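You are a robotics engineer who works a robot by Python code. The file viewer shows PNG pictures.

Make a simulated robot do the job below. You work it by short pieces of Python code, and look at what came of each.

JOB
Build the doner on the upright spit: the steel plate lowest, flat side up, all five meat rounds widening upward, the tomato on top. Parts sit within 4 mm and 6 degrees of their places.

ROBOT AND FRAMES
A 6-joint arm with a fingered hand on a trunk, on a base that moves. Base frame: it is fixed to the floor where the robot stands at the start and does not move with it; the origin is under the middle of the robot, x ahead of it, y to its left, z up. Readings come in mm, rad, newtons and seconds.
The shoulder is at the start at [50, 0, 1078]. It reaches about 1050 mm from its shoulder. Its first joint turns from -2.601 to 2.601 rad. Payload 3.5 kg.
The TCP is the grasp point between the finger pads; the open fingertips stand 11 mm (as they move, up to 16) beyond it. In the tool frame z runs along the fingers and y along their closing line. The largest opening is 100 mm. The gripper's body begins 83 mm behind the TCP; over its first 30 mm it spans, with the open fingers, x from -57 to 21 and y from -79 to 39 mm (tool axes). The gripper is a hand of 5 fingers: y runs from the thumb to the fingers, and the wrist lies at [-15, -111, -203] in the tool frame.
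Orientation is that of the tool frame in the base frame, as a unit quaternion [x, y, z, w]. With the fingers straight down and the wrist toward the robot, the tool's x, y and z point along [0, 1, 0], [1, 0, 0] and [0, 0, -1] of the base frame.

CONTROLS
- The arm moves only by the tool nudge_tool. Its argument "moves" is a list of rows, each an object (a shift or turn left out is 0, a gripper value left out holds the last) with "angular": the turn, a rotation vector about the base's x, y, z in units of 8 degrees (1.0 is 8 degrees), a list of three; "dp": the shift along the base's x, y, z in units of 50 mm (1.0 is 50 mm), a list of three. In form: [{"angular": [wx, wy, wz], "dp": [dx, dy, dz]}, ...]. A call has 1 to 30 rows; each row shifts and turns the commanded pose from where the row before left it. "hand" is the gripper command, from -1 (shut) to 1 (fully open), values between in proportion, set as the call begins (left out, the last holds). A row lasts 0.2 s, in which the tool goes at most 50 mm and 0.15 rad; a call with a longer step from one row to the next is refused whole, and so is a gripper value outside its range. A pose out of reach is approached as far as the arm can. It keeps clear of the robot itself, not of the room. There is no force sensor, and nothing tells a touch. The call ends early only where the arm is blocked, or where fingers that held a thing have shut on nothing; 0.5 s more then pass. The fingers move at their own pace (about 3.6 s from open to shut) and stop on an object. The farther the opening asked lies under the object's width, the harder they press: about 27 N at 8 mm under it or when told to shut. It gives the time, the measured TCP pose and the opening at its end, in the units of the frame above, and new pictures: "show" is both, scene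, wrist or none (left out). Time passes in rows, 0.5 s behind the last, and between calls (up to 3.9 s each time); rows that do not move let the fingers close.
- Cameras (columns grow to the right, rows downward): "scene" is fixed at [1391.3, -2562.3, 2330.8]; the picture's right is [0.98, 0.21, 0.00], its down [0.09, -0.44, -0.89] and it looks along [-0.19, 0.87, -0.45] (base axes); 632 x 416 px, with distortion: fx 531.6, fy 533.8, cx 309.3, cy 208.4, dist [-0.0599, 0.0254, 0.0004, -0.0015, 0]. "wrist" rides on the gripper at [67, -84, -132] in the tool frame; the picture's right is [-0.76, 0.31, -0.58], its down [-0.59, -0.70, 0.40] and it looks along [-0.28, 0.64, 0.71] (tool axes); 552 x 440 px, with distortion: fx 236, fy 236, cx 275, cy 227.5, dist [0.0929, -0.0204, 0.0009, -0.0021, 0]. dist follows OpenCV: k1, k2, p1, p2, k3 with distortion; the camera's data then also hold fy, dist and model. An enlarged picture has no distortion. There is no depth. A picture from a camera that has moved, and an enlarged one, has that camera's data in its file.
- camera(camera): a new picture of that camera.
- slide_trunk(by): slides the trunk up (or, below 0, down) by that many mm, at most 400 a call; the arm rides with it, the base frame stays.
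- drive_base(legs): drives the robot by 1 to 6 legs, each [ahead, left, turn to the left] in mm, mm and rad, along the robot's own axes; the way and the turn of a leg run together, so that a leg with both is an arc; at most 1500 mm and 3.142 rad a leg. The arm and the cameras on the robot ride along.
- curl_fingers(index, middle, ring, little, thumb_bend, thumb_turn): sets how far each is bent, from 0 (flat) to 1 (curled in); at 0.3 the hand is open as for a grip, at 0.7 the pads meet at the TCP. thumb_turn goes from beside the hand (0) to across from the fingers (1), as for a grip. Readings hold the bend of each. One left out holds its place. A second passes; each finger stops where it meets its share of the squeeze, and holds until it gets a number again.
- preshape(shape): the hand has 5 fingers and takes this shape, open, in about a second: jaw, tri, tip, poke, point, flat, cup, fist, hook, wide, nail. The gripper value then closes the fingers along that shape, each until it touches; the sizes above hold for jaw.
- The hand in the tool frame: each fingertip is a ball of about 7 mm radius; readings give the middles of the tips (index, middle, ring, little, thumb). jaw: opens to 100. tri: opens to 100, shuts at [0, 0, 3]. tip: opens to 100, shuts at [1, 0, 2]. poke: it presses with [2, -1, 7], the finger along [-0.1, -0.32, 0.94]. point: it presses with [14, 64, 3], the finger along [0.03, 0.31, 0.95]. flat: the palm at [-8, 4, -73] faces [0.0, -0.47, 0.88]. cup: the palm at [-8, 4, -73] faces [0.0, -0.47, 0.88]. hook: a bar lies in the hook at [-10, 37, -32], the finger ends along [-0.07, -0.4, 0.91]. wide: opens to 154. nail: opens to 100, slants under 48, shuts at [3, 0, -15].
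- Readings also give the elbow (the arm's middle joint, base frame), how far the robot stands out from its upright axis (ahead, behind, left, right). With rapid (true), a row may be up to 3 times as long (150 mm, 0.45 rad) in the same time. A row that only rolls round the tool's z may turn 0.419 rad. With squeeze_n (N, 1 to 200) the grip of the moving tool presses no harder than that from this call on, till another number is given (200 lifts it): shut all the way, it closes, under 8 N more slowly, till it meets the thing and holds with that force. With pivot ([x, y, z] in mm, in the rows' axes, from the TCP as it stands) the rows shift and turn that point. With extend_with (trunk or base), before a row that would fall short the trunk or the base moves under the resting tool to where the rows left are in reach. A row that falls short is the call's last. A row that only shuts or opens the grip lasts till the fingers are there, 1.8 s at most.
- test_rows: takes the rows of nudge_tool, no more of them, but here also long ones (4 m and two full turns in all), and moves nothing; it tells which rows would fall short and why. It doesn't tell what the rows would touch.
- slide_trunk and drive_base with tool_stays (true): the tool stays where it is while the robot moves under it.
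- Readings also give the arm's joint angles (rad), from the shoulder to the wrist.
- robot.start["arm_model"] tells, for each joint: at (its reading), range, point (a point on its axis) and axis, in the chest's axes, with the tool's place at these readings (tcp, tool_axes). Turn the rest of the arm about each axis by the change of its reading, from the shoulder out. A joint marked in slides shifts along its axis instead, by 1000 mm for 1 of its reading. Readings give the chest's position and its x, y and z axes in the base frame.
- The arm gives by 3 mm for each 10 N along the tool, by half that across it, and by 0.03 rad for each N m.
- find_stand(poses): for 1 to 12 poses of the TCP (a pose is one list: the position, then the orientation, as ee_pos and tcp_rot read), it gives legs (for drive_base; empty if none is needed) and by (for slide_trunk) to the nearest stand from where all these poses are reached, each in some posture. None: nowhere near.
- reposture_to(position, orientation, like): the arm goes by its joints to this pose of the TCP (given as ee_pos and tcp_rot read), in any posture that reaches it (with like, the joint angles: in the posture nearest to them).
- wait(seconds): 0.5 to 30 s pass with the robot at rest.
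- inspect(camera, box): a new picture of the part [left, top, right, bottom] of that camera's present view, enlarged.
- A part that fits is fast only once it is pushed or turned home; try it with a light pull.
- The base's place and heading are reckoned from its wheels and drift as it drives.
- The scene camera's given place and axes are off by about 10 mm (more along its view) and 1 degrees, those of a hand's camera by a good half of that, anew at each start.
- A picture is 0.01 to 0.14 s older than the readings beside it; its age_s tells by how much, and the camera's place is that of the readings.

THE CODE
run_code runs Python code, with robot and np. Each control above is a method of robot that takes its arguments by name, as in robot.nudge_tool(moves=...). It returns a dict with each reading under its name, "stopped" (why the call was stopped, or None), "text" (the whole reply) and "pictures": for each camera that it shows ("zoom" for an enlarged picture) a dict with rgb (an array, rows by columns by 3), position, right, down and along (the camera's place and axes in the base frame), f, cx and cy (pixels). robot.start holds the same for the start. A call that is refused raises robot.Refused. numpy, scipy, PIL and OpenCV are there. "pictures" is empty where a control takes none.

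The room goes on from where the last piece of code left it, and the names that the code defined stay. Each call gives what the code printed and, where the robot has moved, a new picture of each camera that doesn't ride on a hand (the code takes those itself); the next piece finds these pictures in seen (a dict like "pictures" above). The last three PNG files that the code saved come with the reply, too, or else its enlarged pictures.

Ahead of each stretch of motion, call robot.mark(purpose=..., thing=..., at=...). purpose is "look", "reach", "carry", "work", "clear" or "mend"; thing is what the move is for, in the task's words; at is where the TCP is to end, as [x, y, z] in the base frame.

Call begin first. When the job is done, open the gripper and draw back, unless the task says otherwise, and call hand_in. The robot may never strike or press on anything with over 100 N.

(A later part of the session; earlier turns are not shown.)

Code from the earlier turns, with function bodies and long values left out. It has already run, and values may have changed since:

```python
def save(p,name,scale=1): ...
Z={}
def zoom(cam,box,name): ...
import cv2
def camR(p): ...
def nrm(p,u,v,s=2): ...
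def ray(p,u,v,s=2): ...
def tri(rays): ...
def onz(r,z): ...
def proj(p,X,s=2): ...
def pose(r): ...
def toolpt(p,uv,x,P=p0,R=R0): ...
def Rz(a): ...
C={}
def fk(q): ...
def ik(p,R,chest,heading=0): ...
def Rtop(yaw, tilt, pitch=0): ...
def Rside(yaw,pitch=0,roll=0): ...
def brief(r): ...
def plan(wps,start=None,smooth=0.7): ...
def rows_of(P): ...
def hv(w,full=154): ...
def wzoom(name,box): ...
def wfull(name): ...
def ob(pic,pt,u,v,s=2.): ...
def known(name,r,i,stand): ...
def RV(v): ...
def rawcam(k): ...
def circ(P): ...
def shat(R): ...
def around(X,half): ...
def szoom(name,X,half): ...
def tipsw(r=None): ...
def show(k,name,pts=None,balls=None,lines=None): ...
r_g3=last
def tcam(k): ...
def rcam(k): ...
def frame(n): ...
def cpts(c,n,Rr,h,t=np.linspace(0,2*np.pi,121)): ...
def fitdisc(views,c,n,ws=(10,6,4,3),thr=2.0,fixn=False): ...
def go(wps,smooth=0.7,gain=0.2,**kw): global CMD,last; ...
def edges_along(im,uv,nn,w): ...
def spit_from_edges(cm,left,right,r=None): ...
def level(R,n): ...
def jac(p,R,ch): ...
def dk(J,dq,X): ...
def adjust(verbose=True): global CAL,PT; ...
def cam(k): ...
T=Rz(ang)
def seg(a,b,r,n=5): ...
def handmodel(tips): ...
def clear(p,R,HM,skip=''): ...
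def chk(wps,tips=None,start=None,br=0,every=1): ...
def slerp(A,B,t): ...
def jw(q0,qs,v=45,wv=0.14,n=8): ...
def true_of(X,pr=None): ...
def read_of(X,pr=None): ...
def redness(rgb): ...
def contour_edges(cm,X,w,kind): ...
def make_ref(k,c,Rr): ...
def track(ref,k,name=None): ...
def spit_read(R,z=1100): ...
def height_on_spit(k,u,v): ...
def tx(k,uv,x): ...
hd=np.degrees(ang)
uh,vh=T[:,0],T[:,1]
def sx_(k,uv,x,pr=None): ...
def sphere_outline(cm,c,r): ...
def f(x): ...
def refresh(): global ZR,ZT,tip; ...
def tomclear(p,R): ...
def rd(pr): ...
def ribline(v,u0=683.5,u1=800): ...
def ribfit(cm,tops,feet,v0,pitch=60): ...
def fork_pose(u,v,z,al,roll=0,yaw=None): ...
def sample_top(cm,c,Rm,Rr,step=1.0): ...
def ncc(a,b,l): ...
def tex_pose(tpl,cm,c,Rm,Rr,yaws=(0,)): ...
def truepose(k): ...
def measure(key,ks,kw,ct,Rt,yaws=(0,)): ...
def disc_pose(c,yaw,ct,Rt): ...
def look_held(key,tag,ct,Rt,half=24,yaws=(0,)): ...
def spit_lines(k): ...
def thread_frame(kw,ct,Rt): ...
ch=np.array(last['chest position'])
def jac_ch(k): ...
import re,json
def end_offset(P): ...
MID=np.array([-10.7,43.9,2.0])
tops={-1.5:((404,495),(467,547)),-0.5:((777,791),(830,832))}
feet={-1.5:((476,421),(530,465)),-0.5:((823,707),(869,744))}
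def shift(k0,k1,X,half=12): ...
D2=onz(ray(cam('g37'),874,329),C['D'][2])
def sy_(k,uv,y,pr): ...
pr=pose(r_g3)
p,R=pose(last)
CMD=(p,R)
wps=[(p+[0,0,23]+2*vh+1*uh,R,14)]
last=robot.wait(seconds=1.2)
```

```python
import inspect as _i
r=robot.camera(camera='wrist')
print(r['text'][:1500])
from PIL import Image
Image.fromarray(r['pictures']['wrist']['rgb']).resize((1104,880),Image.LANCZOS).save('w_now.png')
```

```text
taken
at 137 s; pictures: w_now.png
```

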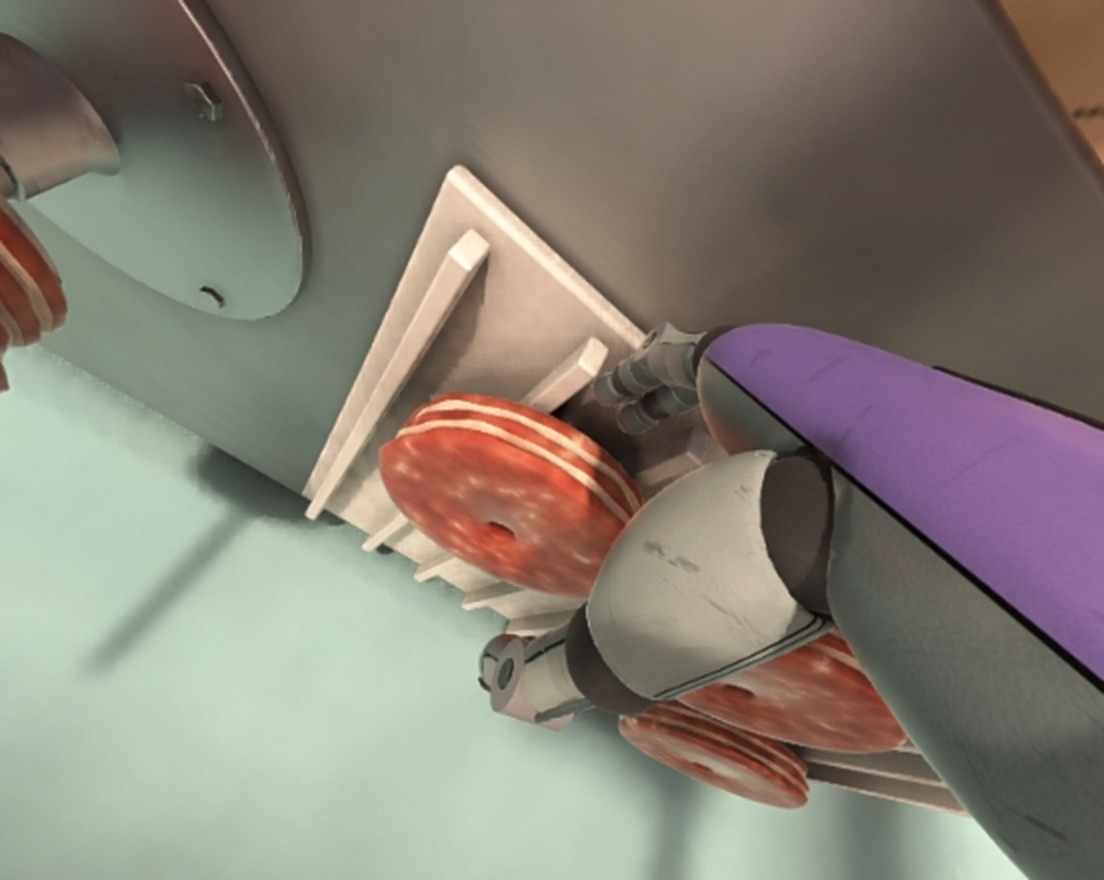

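```python
print({k:v for k,v in last.items() if k not in('pictures','text')})
print(last['text'])
print('MID',MID,'hd',hd,'CMD',CMD)
MID=np.array([-2.4,75,-10.5])
P=fork_pose(701,-137.7,801.8,-6)
print(P, pose(last))
print(tipsw())
print(T)
```

```text
{'stopped': None, 'clock': 136.6, 'ee_pos': [714.4, 67.3, 877.5], 'tcp_rot': [-0.535, 0.402, -0.444, 0.596], 'width': 93.4, 'shape': 'fingers', 'bend': [0.18, 0.2, 0.8, 0.76, 0.31, 1.0], 'fingertips': [[6.3, 74.0, -12.4], [-11.1, 76.0, -8.5], [-26.5, -7.7, -13.9], [-38.2, 0.2, -17.0], [-1.9, -32.8, 6.4]], 'joint angles': [-0.438, 1.127, 0.0, 0.01, -0.897, -0.162, -2.169], 'elbow': [422.0, -18.0, 1008.1], 'trunk travel left (down, up)': [-673.0, 37.0], 'robot x, y, heading': [52.7, -165.9, -0.0], 'stands out': [675.0, 343.0, 320.0, 318.0], 'chest position': [53.4, -166.7, 1179.1], 'chest axes': [[1.0, 0.0002, -0.0004], [-0.0002, 1.0, -0.0012], [0.0004, 0.0012, 1.0]]}
clock: 136.6
ee_pos: [714.4, 67.3, 877.5]
tcp_rot: [-0.535, 0.402, -0.444, 0.596]
width: 93.4
shape: fingers
bend: [0.18, 0.2, 0.8, 0.76, 0.31, 1.0]
fingertips: [[6.3, 74.0, -12.4], [-11.1, 76.0, -8.5], [-26.5, -7.7, -13.9], [-38.2, 0.2, -17.0], [-1.9, -32.8, 6.4]]
joint angles: [-0.438, 1.127, 0.0, 0.01, -0.897, -0.162, -2.169]
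elbow: [422.0, -18.0, 1008.1]
trunk travel left (down, up): [-673.0, 37.0]
robot x, y, heading: [52.7, -165.9, -0.0]
stands out: [675.0, 343.0, 320.0, 318.0]
chest position: [53.4, -166.7, 1179.1]
chest axes: [[1.0, 0.0002, -0.0004], [-0.0002, 1.0, -0.0012], [0.0004, 0.0012, 1.0]]
MID [-10.7  43.9   2. ] hd 16.667322347196418 CMD (array([713.03,  67.7 , 878.96]), array([[ 0.28,  0.1 ,  0.95],
       [-0.96,  0.04,  0.28],
       [-0.01, -0.99,  0.11]]))
(array([714.22,  67.59, 877.49]), array([[ 0.29,  0.1 ,  0.95],
       [-0.96,  0.03,  0.29],
       [ 0.  , -0.99,  0.1 ]])) (array([714.4,  67.3, 877.5]), array([[ 0.28,  0.1 ,  0.95],
       [-0.96,  0.03,  0.28],
       [-0.  , -0.99,  0.1 ]]))
[[711.68  60.25 802.58]
 [710.68  78.1  801.07]
 [692.88  88.56 883.81]
 [687.4   99.18 875.68]
 [716.72  69.82 910.8 ]]
[[ 0.96 -0.29  0.  ]
 [ 0.29  0.96  0.  ]
 [ 0.    0.    1.  ]]
at 137 s; pictures: none, as the robot has not moved
```

```python
wps=[(*fork_pose(708,-136,799.8,-10),4,0.025),(*fork_pose(716,-135,798.8,-12),4,0.025),(*fork_pose(749,-135,798.8,-12),6)]
chk(wps,every=2)
import dis
print(end_offset(fork_pose(749,-135,798.8,-12)))
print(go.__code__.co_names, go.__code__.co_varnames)
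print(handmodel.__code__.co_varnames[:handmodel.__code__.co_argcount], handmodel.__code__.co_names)
```

```text
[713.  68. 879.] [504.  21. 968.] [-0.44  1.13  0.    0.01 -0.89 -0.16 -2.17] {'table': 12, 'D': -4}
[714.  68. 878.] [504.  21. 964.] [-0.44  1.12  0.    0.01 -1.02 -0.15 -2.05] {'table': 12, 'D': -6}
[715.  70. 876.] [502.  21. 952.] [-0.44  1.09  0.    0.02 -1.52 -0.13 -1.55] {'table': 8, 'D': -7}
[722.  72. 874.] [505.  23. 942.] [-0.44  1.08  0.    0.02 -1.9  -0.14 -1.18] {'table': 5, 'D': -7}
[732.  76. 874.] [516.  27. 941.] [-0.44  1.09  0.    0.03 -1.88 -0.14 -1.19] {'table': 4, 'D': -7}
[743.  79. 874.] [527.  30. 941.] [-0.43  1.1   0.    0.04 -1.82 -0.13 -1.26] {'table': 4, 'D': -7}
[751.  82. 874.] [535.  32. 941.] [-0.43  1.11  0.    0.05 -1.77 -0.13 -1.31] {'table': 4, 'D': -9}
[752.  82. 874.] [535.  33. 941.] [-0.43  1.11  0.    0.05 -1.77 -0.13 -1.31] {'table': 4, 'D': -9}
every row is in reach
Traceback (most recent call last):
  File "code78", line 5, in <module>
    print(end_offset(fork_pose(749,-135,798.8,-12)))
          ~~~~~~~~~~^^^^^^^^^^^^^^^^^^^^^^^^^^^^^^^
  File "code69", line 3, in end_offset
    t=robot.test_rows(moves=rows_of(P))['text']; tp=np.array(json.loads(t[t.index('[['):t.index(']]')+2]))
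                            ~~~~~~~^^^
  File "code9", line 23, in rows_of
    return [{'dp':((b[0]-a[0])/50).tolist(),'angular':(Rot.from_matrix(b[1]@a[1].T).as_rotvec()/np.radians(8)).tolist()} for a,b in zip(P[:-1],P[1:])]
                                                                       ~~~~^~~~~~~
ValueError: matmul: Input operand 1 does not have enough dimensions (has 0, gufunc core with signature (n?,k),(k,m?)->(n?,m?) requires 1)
at 137 s; pictures: scene
```

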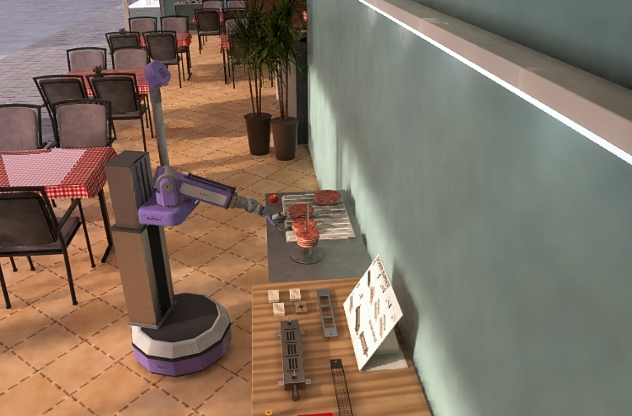

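```python
wps=[(*fork_pose(708,-136,800.6,-9.5),3,0.018),(*fork_pose(717,-135,799.6,-12),3,0.018),(*fork_pose(749,-135,799.4,-12),6)]
robot.mark(purpose='reach',thing='third meat round',at=[float(x) for x in wps[-1][0]])
last=go(wps,show='wrist')
brief(last)
print(last['bend'],last['fingertips']); print(tipsw()@T)
wfull('w_d5'); wzoom('z_d5',[170,130,380,300])
```

```text
14 rows; off [-15.44  -8.97  -4.14] [0.27 1.8  1.45]
t 140.0 stopped None pos [736.4, 72.7, 870.8] rot [-0.515, 0.38, -0.447, 0.624] w 89.8 
 bend [0.19, 0.24, 1.0, 0.97, 0.38, 1.0] tips [[5.7, 73.1, -11.4], [-12.0, 67.7, -3.6], [-23.1, -21.8, -51.8], [-32.6, -20.7, -49.0], [-2.5, -29.4, 5.9]] 
 q [-0.412, 1.098, 0.0, 0.04, -1.611, -0.079, -1.475] chest [48.1, -166.5, 1178.8]
t 140.0 stopped None pos [736.4, 72.7, 870.8] rot [-0.515, 0.38, -0.447, 0.624] w 89.8 
 bend [0.19, 0.24, 1.0, 0.97, 0.38, 1.0] tips [[5.7, 73.1, -11.4], [-12.0, 67.7, -3.6], [-23.1, -21.8, -51.8], [-32.6, -20.7, -49.0], [-2.5, -29.4, 5.9]] 
 q [-0.412, 1.098, 0.0, 0.04, -1.611, -0.079, -1.475] chest [48.1, -166.5, 1178.8]
[0.19, 0.24, 1.0, 0.97, 0.38, 1.0] [[5.7, 73.1, -11.4], [-12.0, 67.7, -3.6], [-23.1, -21.8, -51.8], [-32.6, -20.7, -49.0], [-2.5, -29.4, 5.9]]
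[[ 728.36 -146.19  796.77]
 [ 734.62 -128.42  803.73]
 [ 670.88 -120.02  883.25]
 [ 673.59 -110.44  882.8 ]
 [ 726.78 -139.47  900.81]]
at 140 s; pictures: scene, 248_zoom.png
```

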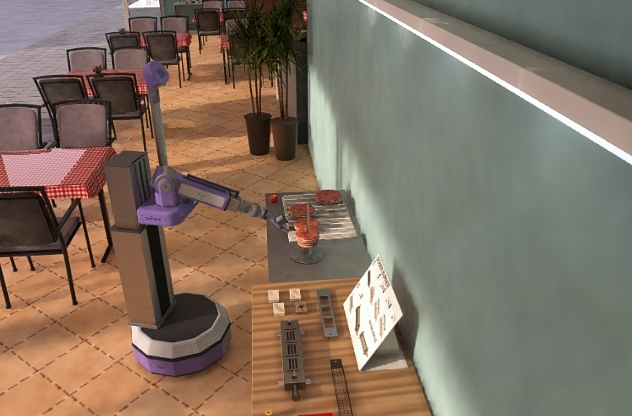

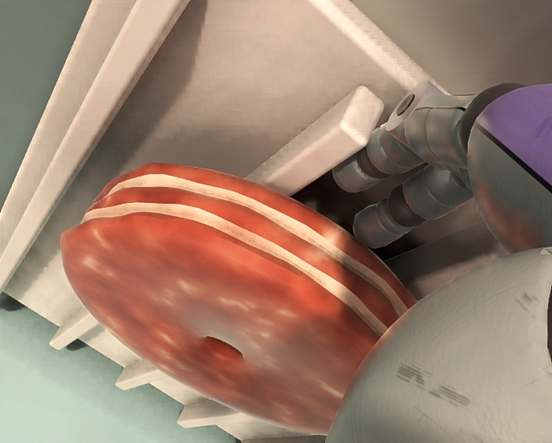

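```python
szoom('s_d5',np.array([690,60,810.]),22)
wzoom('z_d5b',[280,130,390,240])
szoom('s_d5b',np.array([850,250,810.]),50)
```

```text
at 140 s; pictures: 250_zoom.png, 251_zoom.png, 252_zoom.png
```

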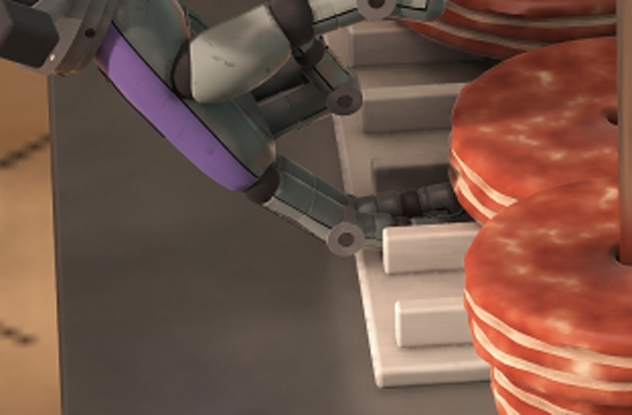

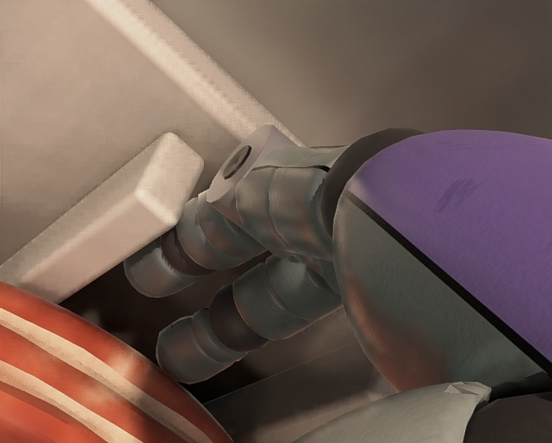

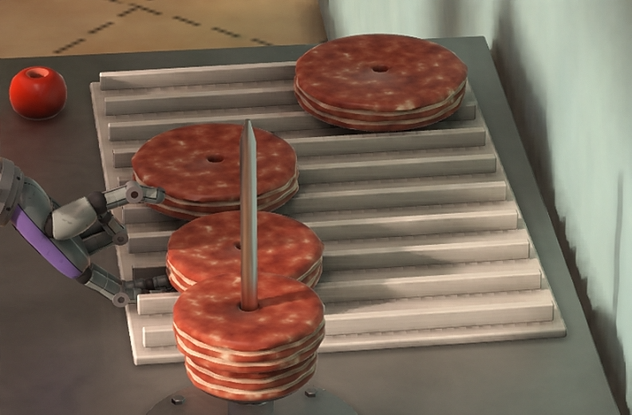

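```python
for k in ['g33','g34','g35','g36','g37','g38','g39','s2','s_d5b']:
    p=cam(k); print(k,Z[k]['f'],proj(p,np.array([790,100,800.]),1))
def topview(k,z,u0,u1,v0,v1,s=2):
    us=np.arange(u0,u1,1/s); vs=np.arange(v1,v0,-1/s)
    U,V=np.meshgrid(us,vs); X=np.stack([U,V,np.full_like(U,z)],-1).reshape(-1,3)@T.T
    px=proj(cam(k),X,1).reshape(U.shape+(2,)).astype(np.float32)
    return cv2.remap(Z[k]['rgb'],px[...,0],px[...,1],cv2.INTER_CUBIC)
a=topview('s2',790.5,620,1120,-280,380,1.2); b=topview('s_d5b',790.5,620,1120,-280,380,1.2)
Image.fromarray(np.hstack([a,b])).save('cmp.png')
```

```text
g33 6915.3 [[295.11 143.11]]
g34 6996.8 [[294.9  109.97]]
g35 7625.1 [[493.09 229.61]]
g36 7009.2 [[426.26 240.65]]
g37 7009.2 [[426.26 240.65]]
g38 7630.5 [[522.53 258.22]]
g39 7630.5 [[522.53 258.22]]
s2 4800.2 [[210.69 217.17]]
s_d5b 3350.7 [[223.45 283.21]]
at 140 s; pictures: cmp.png
```

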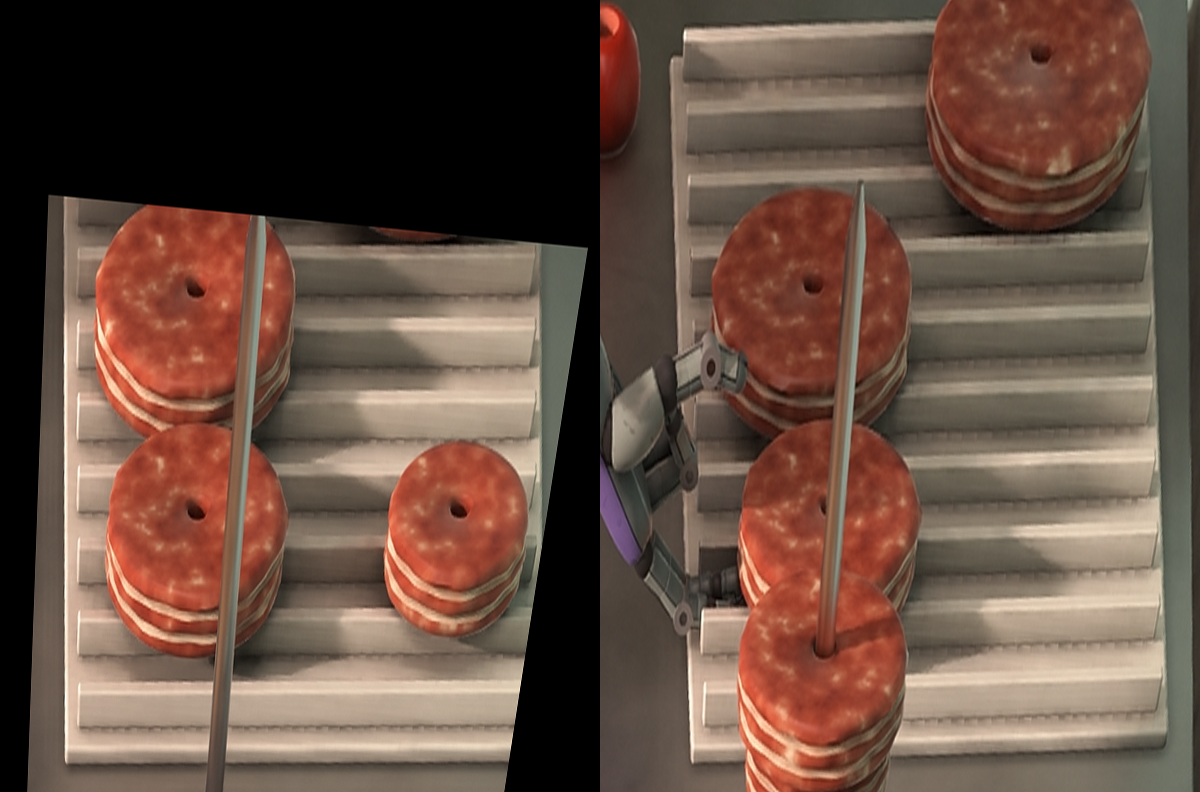

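```python
def t2(a,b,ka='s_d5',kb='z_d5b'):
    r=tri([ray(cam(ka),*a,1),ray(cam(kb),*b,1)]); 
    X=r[0] if isinstance(r,tuple) else r
    return X,r
for n,a,b in [('idxPIP side',(345.5,239.5),(238,162)),('rib end top right',(385,232),(169,133)),]:
    X,r=t2(a,b); print(n,X@T,r)
print(Z['z_d5b'].keys())
p,R=pose(last); print(true_of(p)@T,p@T)
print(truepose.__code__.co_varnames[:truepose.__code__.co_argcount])
Image.fromarray(Z['s_d5']['rgb'][130:330,230:530]).resize((1200,800),Image.LANCZOS).save('a.png')
Image.fromarray(Z['z_d5b']['rgb']).resize((1104,880),Image.LANCZOS).save('b.png')
```

```text
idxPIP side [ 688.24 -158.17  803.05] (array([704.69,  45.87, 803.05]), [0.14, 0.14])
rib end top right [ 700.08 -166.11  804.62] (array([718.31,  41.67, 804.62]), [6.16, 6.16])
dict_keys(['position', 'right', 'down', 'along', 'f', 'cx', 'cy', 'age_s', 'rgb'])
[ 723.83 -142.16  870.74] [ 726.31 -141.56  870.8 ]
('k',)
at 140 s; pictures: a.png, b.png
```

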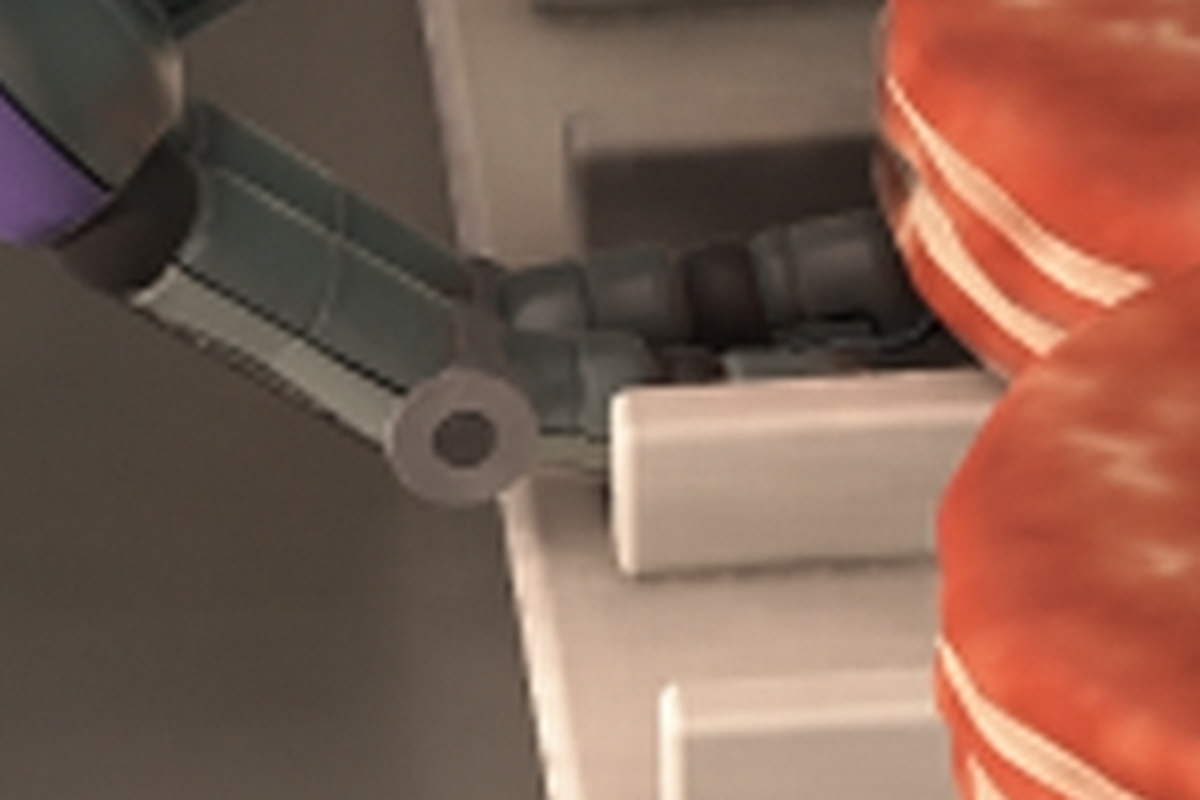

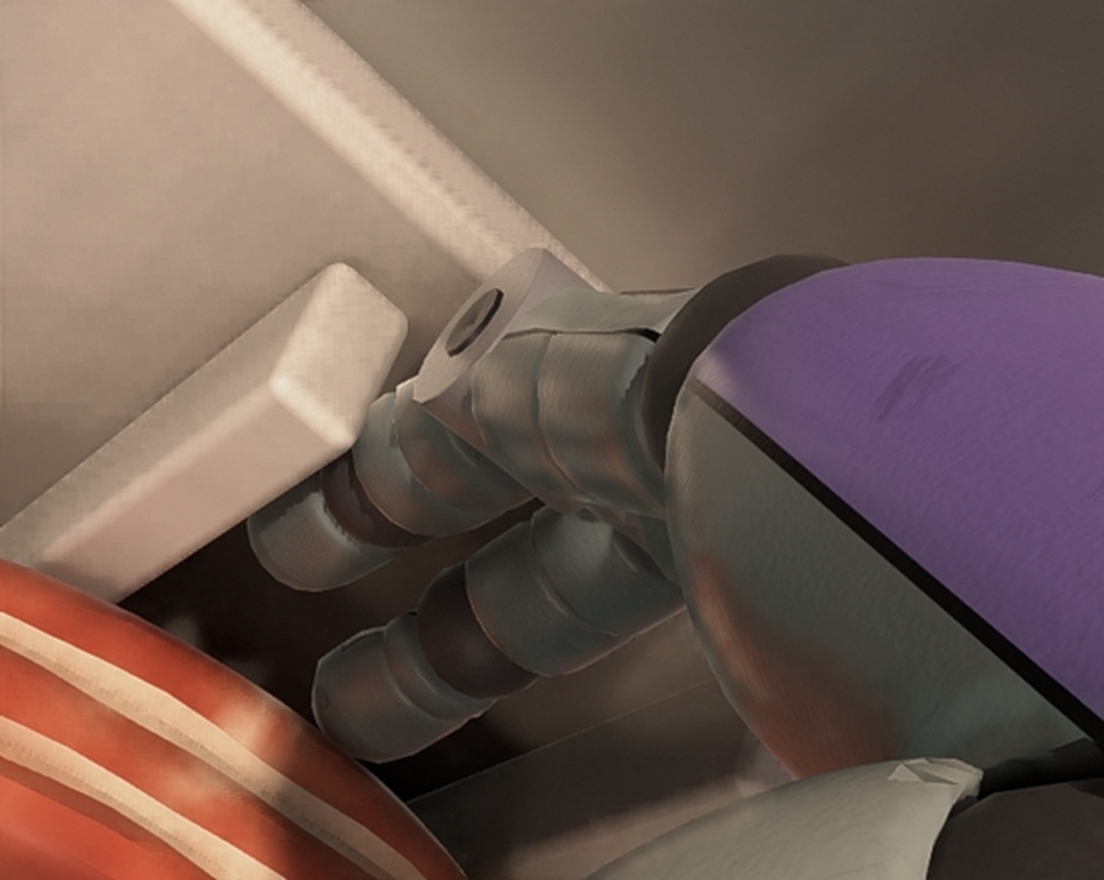

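```python
wps=[(*fork_pose(730,-135,800.5,-12),8,0.015),(*fork_pose(722,-135,801.5,-9,0,hd+1),3,0.012)]
robot.mark(purpose='mend',thing='third meat round',at=[float(x) for x in wps[-1][0]])
last=go(wps)
print(tipsw()@T)
wzoom('z_d6',[130,50,340,220]); wzoom('z_d6b',[280,130,390,240]); szoom('s_d6',np.array([690,60,810.]),22)
```

```text
10 rows; off [ 4.58  2.25 -1.02] [-0.2  -0.37 -0.55]
t 142.2 stopped None pos [734.4, 77.3, 876.2] rot [-0.522, 0.383, -0.454, 0.612] w 90.1 
 bend [0.19, 0.23, 1.0, 1.0, 0.38, 1.0] tips [[5.7, 73.1, -11.4], [-12.1, 68.8, -4.4], [-23.2, -22.8, -51.4], [-33.8, -19.0, -55.3], [-2.5, -29.4, 5.9]] 
 q [-0.435, 1.117, 0.0, 0.031, -1.332, -0.126, -1.752] chest [52.8, -166.5, 1177.8]
[[ 726.32 -142.66  802.25]
 [ 732.39 -124.79  807.53]
 [ 671.13 -113.74  890.28]
 [ 667.81 -103.18  885.84]
 [ 726.77 -133.92  906.15]]
at 142 s; pictures: scene, 254_zoom.png, 255_zoom.png, 256_zoom.png
```

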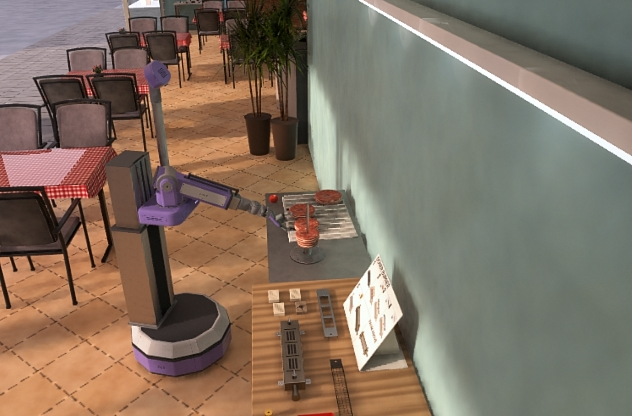

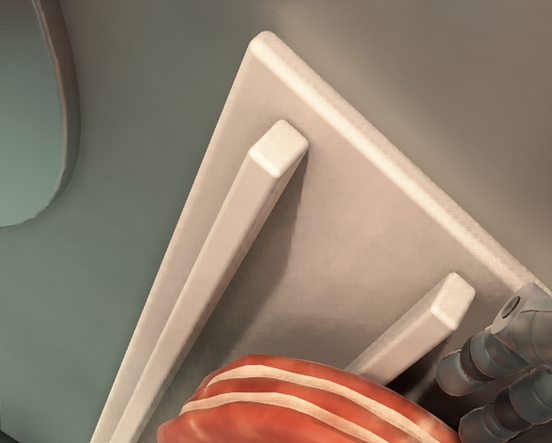

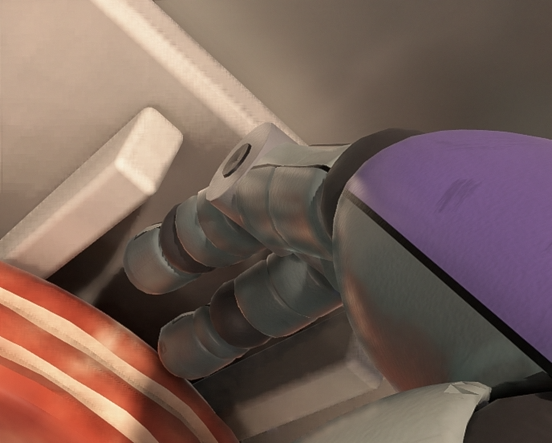

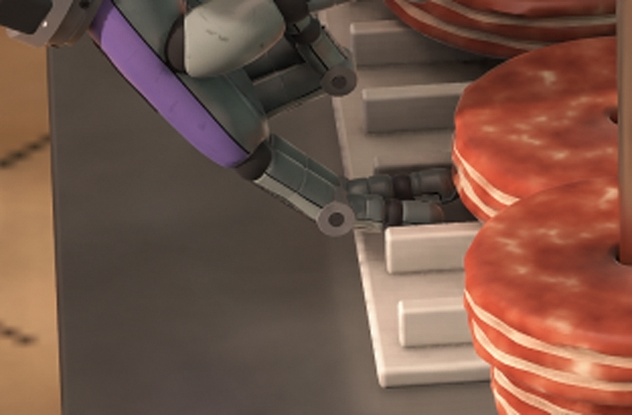

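```python
print(robot.test_rows(moves=[{'dp':[0,0,0]}])['text'])
print(CMD[0])
for n,a,b in [('idxPIP side',(336,219),(238,160)),('rib foot',(388,273),(150,107)),('rib top',(387,230),(115,160)),('mid DIP',(403,186),(231,313)),('idx DIP',(393,211),(180,240))]:
    X,r=t2(a,b,'s_d6','z_d6b'); print(n,X@T,read_of(X)@T,r[1], (read_of(X)-pose(last)[0])@pose(last)[1])
Image.fromarray(Z['s_d6']['rgb'][120:320,230:530]).resize((1200,800),Image.LANCZOS).save('a.png')
g=(255*(Z['z_d6b']['rgb']/255.)**0.6).astype(np.uint8)
Image.fromarray(g).resize((1104,880),Image.LANCZOS).save('b.png')
```

```text
every row is in reach
fingertips at the last pose, as now bent (base frame): [[735.0, 70.0, 803.0], [736.0, 90.0, 808.0], [674.0, 82.0, 890.0], [668.0, 92.0, 887.0], [733.0, 79.0, 908.0]]
[730.73  75.5  877.02]
idxPIP side [ 684.71 -154.71  810.79] [ 687.32 -154.    810.79] [0.08, 0.08] [ 16.78  58.41 -48.61]
rib foot [ 704.98 -166.23  791.25] [ 707.62 -165.49  791.27] [0.36, 0.36] [ 28.33  81.   -31.82]
rib top [ 704.18 -167.05  810.59] [ 706.79 -166.33  810.62] [0.95, 0.95] [ 29.26  61.78 -29.52]
mid DIP [ 713.16 -128.93  809.95] [ 715.74 -128.21  810.02] [0.26, 0.26] [ -8.8   63.67 -20.46]
idx DIP [ 708.18 -147.59  809.19] [ 710.78 -146.86  809.23] [0.0, 0.0] [  9.81  63.71 -25.64]
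at 142 s; pictures: scene, a.png, b.png
```

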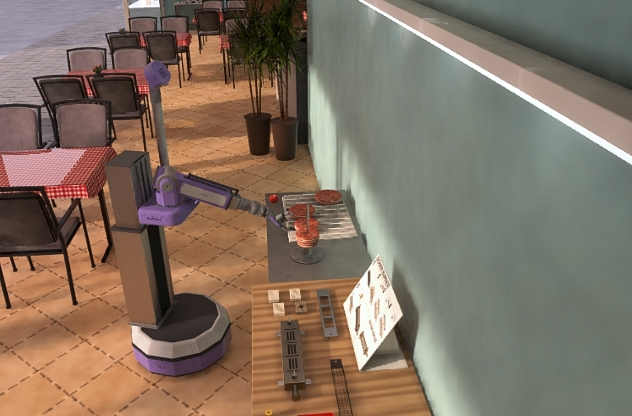

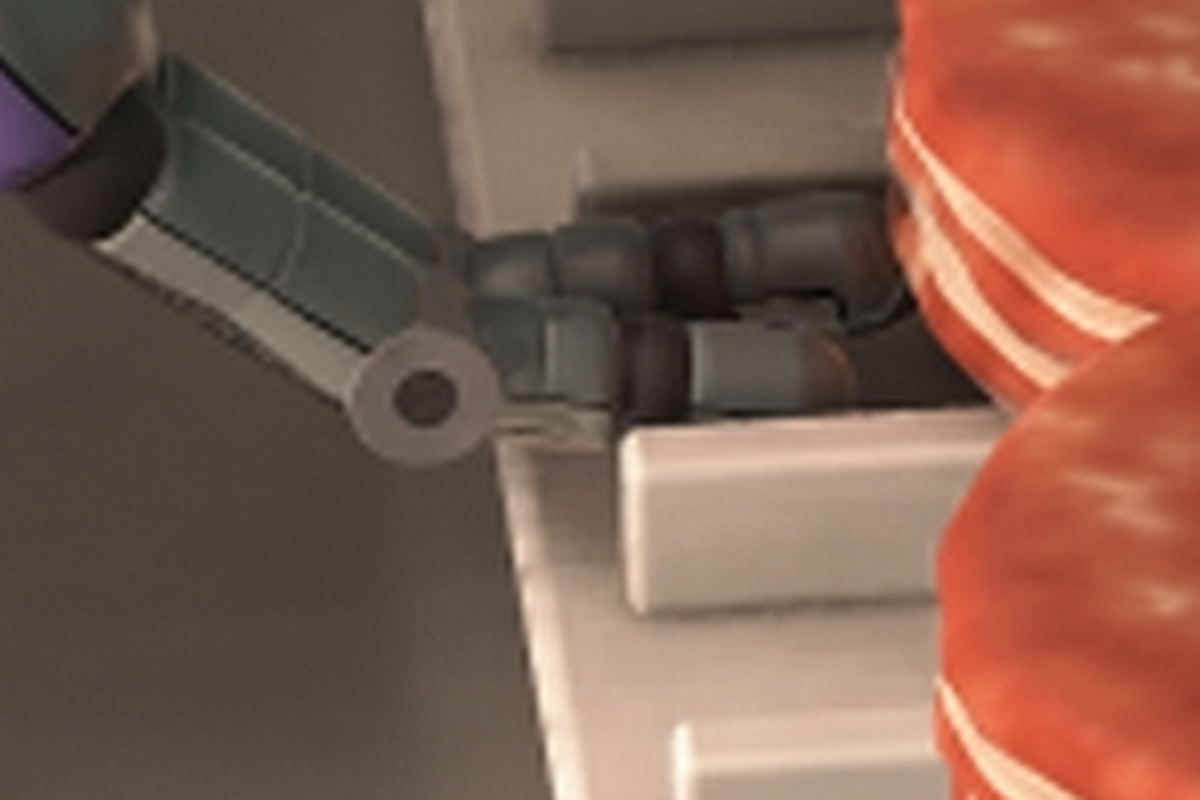

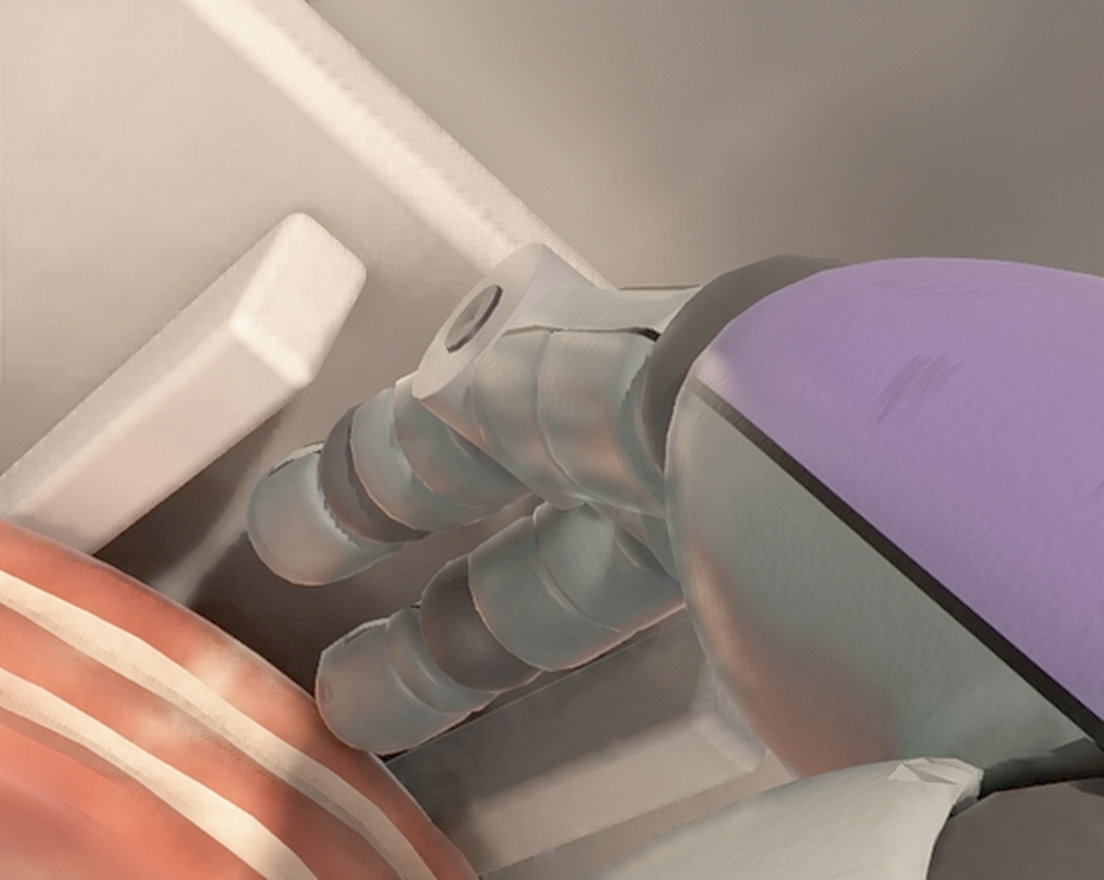

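```python
last=robot.curl_fingers(middle=0.185)
brief(last); print(tipsw()@T)
```

```text
t 143.4 stopped None pos [734.1, 77.1, 876.1] rot [-0.522, 0.383, -0.454, 0.612] w 90.1 
 bend [0.19, 0.17, 1.0, 1.0, 0.38, 1.0] tips [[5.7, 73.1, -11.4], [-11.5, 78.3, -5.0], [-23.2, -22.8, -51.4], [-33.8, -19.0, -55.3], [-2.5, -29.4, 5.9]] 
 q [-0.435, 1.117, 0.0, 0.031, -1.328, -0.124, -1.754] chest [52.9, -166.5, 1177.8]
[[ 725.98 -142.77  802.15]
 [ 733.   -125.53  797.96]
 [ 670.78 -113.84  890.18]
 [ 667.47 -103.29  885.74]
 [ 726.42 -134.03  906.05]]
at 143 s; pictures: scene
```

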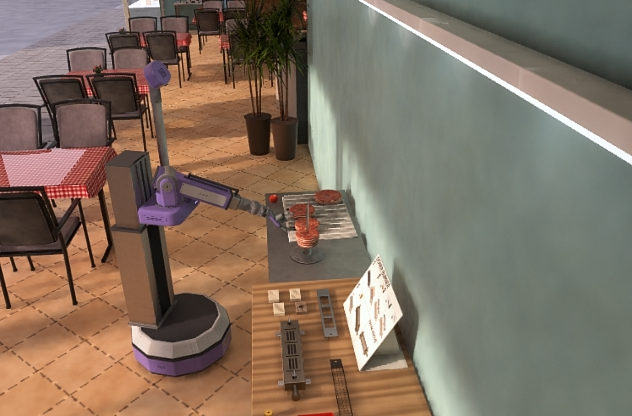

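```python
wzoom('z_d7',[280,130,390,240]); szoom('s_d7',np.array([690,60,810.]),22)
g=lambda a:(255*(a/255.)**0.6).astype(np.uint8)
Image.fromarray(g(Z['s_d7']['rgb'][120:320,230:530])).resize((1200,800),Image.LANCZOS).save('a.png')
Image.fromarray(g(Z['z_d7']['rgb'])).resize((1104,880),Image.LANCZOS).save('b.png')
```

```text
at 143 s; pictures: a.png, b.png
```

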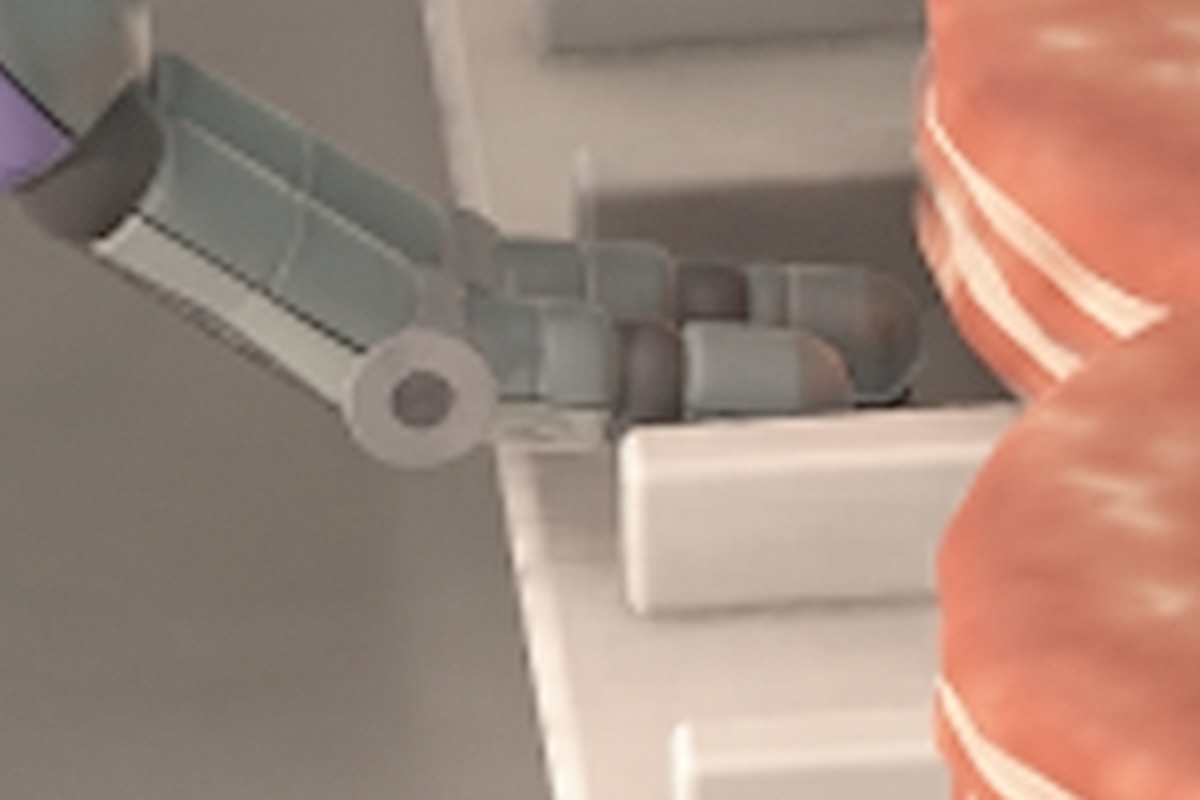

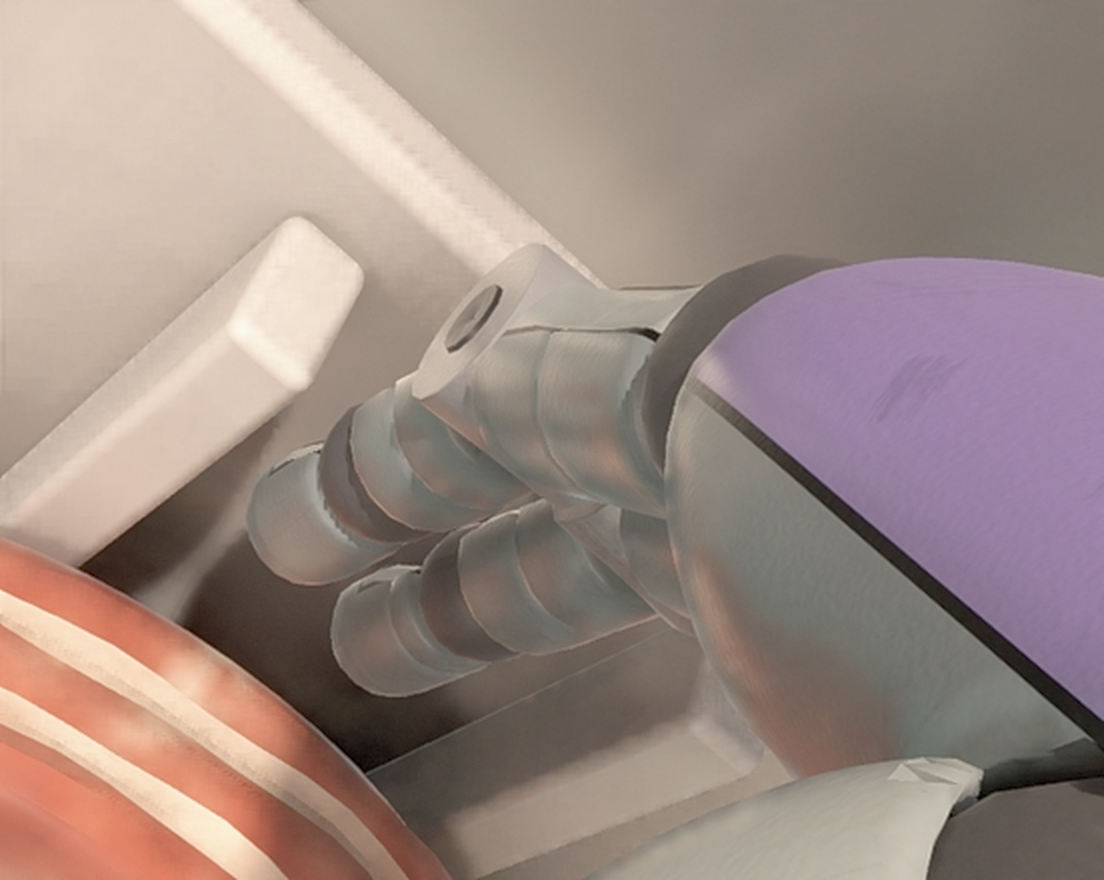

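```python
last=robot.curl_fingers(middle=0.212,thumb_bend=0.6)
brief(last); print(tipsw()@T)
ft=np.array(last['fingertips']); MID=(ft[0]+ft[1])/2; print(MID)
def sync():
    global CMD
    t=robot.test_rows(moves=[{'dp':[0,0,0]}])['text']; tp=np.array(json.loads(t[t.index('[['):t.index(']]')+2]))
    ft=np.array(last['fingertips'])
    d=(tp-(CMD[0]+ft@CMD[1].T)); print('cmd offset',d[:4].mean(0),d[:4].std(0))
    return d[:4].mean(0)
d=sync()
```

```text
t 144.8 stopped None pos [734.0, 77.0, 876.2] rot [-0.521, 0.382, -0.454, 0.613] w 83.2 
 bend [0.19, 0.21, 1.0, 1.0, 0.45, 1.0] tips [[5.7, 73.1, -11.4], [-11.2, 72.0, -0.8], [-23.2, -22.8, -51.4], [-33.8, -19.0, -55.3], [0.0, -23.4, 2.6]] 
 q [-0.435, 1.115, 0.0, 0.031, -1.332, -0.124, -1.752] chest [52.8, -166.5, 1177.8]
[[ 726.09 -142.8   802.25]
 [ 736.21 -125.8   805.  ]
 [ 670.59 -113.98  890.12]
 [ 667.27 -103.43  885.68]
 [ 723.96 -136.66  899.71]]
[-2.75 72.55 -6.1 ]
cmd offset [ 2.33  0.76 -0.32] [0.17 0.6  0.64]
at 145 s; pictures: scene
```

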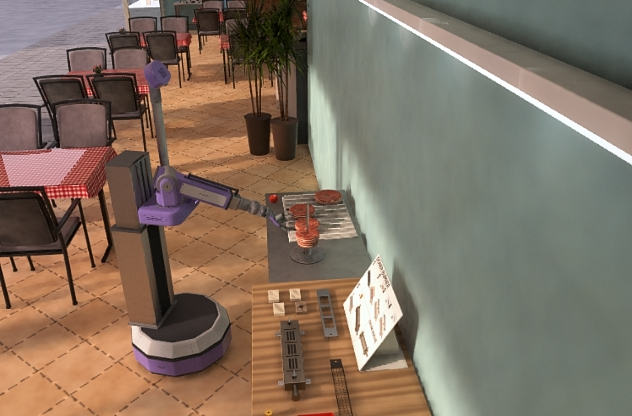

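```python
last=robot.curl_fingers(index=0.208)
brief(last); print(tipsw()@T)
ft=np.array(last['fingertips']); MID=(ft[0]+ft[1])/2; print(MID)
CMD=(CMD[0]+np.array([2.3,0.7,-0.2]),CMD[1])
for al in(-12,-14,-16,-18):
    p,R=fork_pose(729,-131,801,al,0,hd+2); print(al,(p+ft[:2]@R.T)@T,ik(p,R,ch)[0])
wzoom('z_d8',[280,130,390,240]); szoom('s_d8',np.array([690,60,810.]),22)
Image.fromarray(g(Z['s_d8']['rgb'][120:320,230:530])).resize((1200,800),Image.LANCZOS).save('a.png')
Image.fromarray(g(Z['z_d8']['rgb'])).resize((1104,880),Image.LANCZOS).save('b.png')
```

```text
t 146.1 stopped None pos [734.0, 77.0, 876.1] rot [-0.521, 0.382, -0.454, 0.613] w 70.7 
 bend [0.22, 0.21, 1.0, 1.0, 0.46, 1.0] tips [[7.6, 67.1, -6.0], [-11.2, 72.0, -0.8], [-23.2, -22.8, -51.4], [-33.8, -19.0, -55.3], [1.0, -17.9, 0.7]] 
 q [-0.435, 1.115, 0.0, 0.031, -1.332, -0.124, -1.752] chest [52.9, -166.5, 1177.8]
[[ 730.45 -144.63  808.96]
 [ 736.21 -125.8   804.9 ]
 [ 670.59 -113.98  890.02]
 [ 667.27 -103.43  885.58]
 [ 723.   -137.69  893.88]]
[-1.8  69.55 -3.4 ]
-12 [[ 726.28 -140.5   802.86]
 [ 731.72 -121.5   799.14]] [-0.43  1.07  0.    0.03 -2.12 -0.11 -0.97]
-14 [[ 726.21 -140.5   802.75]
 [ 731.79 -121.5   799.25]] [-0.43  1.06  0.    0.03 -2.42 -0.15 -0.67]
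-16 [[ 726.16 -140.51  802.64]
 [ 731.84 -121.49  799.36]] [-0.43  1.04  0.    0.03 -2.59 -0.19 -0.5 ]
-18 [[ 726.1  -140.51  802.53]
 [ 731.9  -121.49  799.47]] [-0.43  1.02  0.    0.03 -2.7  -0.24 -0.4 ]
at 146 s; pictures: scene, a.png, b.png
```

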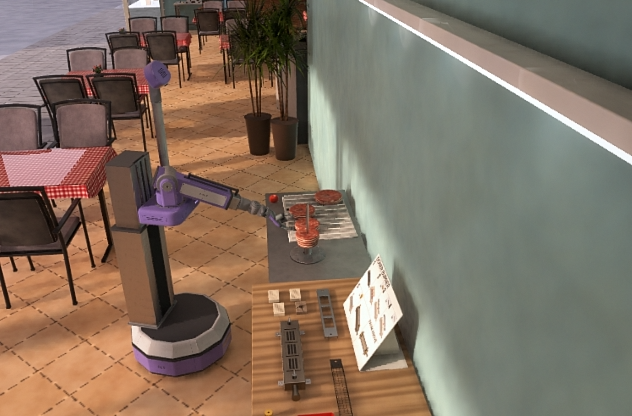

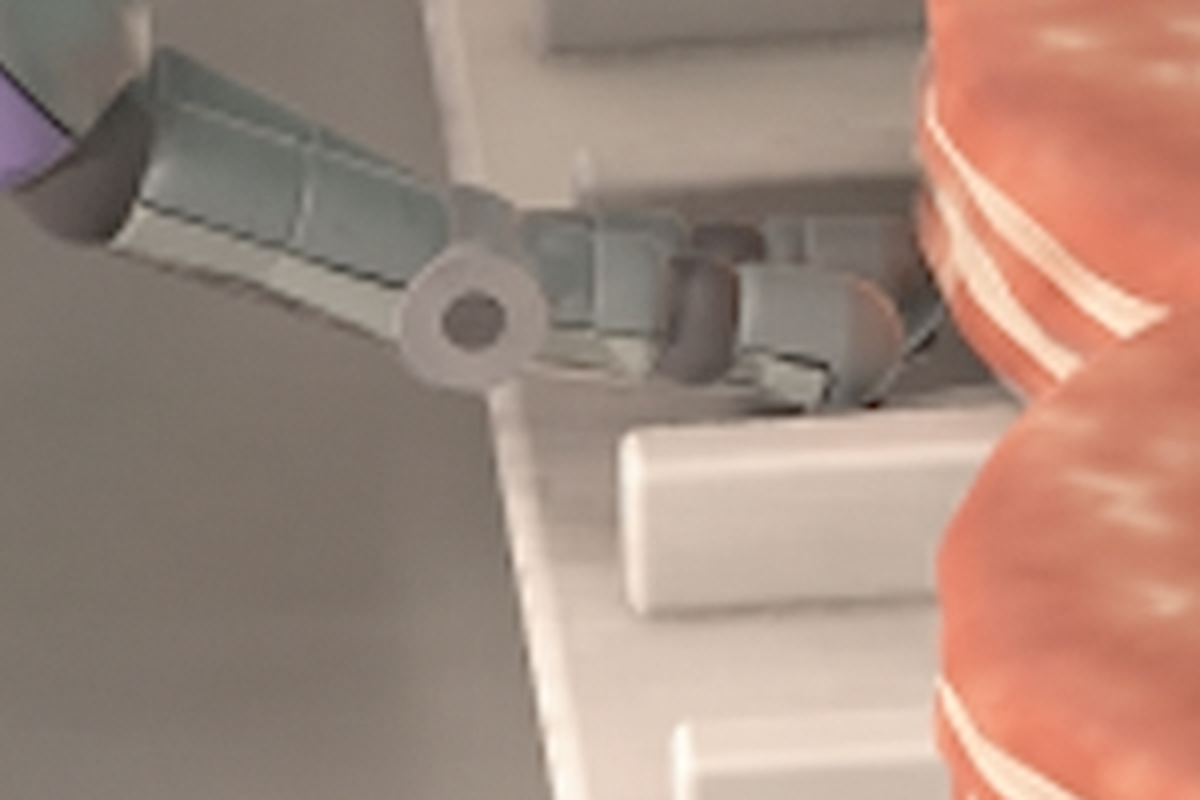

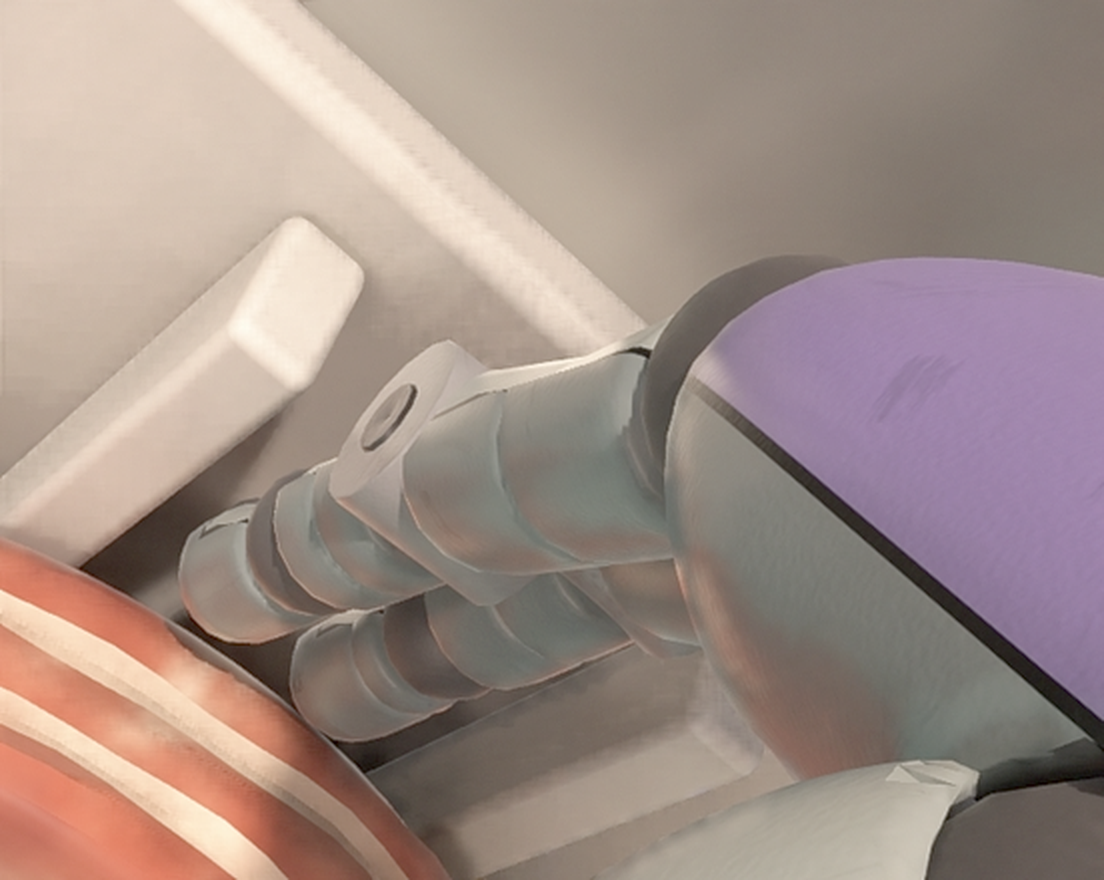

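```python
for n,a,b in [('idxPIP side',(348.5,200),(194.5,208)),('idx DIP top',(230+702/4,120+300/4),(275/2,570/2)),('mid DIP',(230+728/4,120+262/4),(410/2,650/2))]:
    X,r=t2(a,b,'s_d8','z_d8'); print(n,X@T,read_of(X)@T,r[1], (read_of(X)-pose(last)[0])@pose(last)[1])
wzoom('z_d8b',[170,170,340,306]); szoom('s_d8b',np.array([810,105,840.]),22)
```

```text
idxPIP side [ 689.93 -155.68  819.82] [ 692.52 -154.98  819.83] [0.0, 0.0] [ 17.66  50.17 -41.72]
idx DIP top [ 713.78 -149.05  817.97] [ 716.36 -148.33  818.03] [0.81, 0.81] [ 11.22  55.86 -18.44]
mid DIP [ 717.09 -131.03  811.83] [ 719.67 -130.3   811.9 ] [0.43, 0.43] [ -6.81  62.38 -16.  ]
at 146 s; pictures: 271_zoom.png, 272_zoom.png
```

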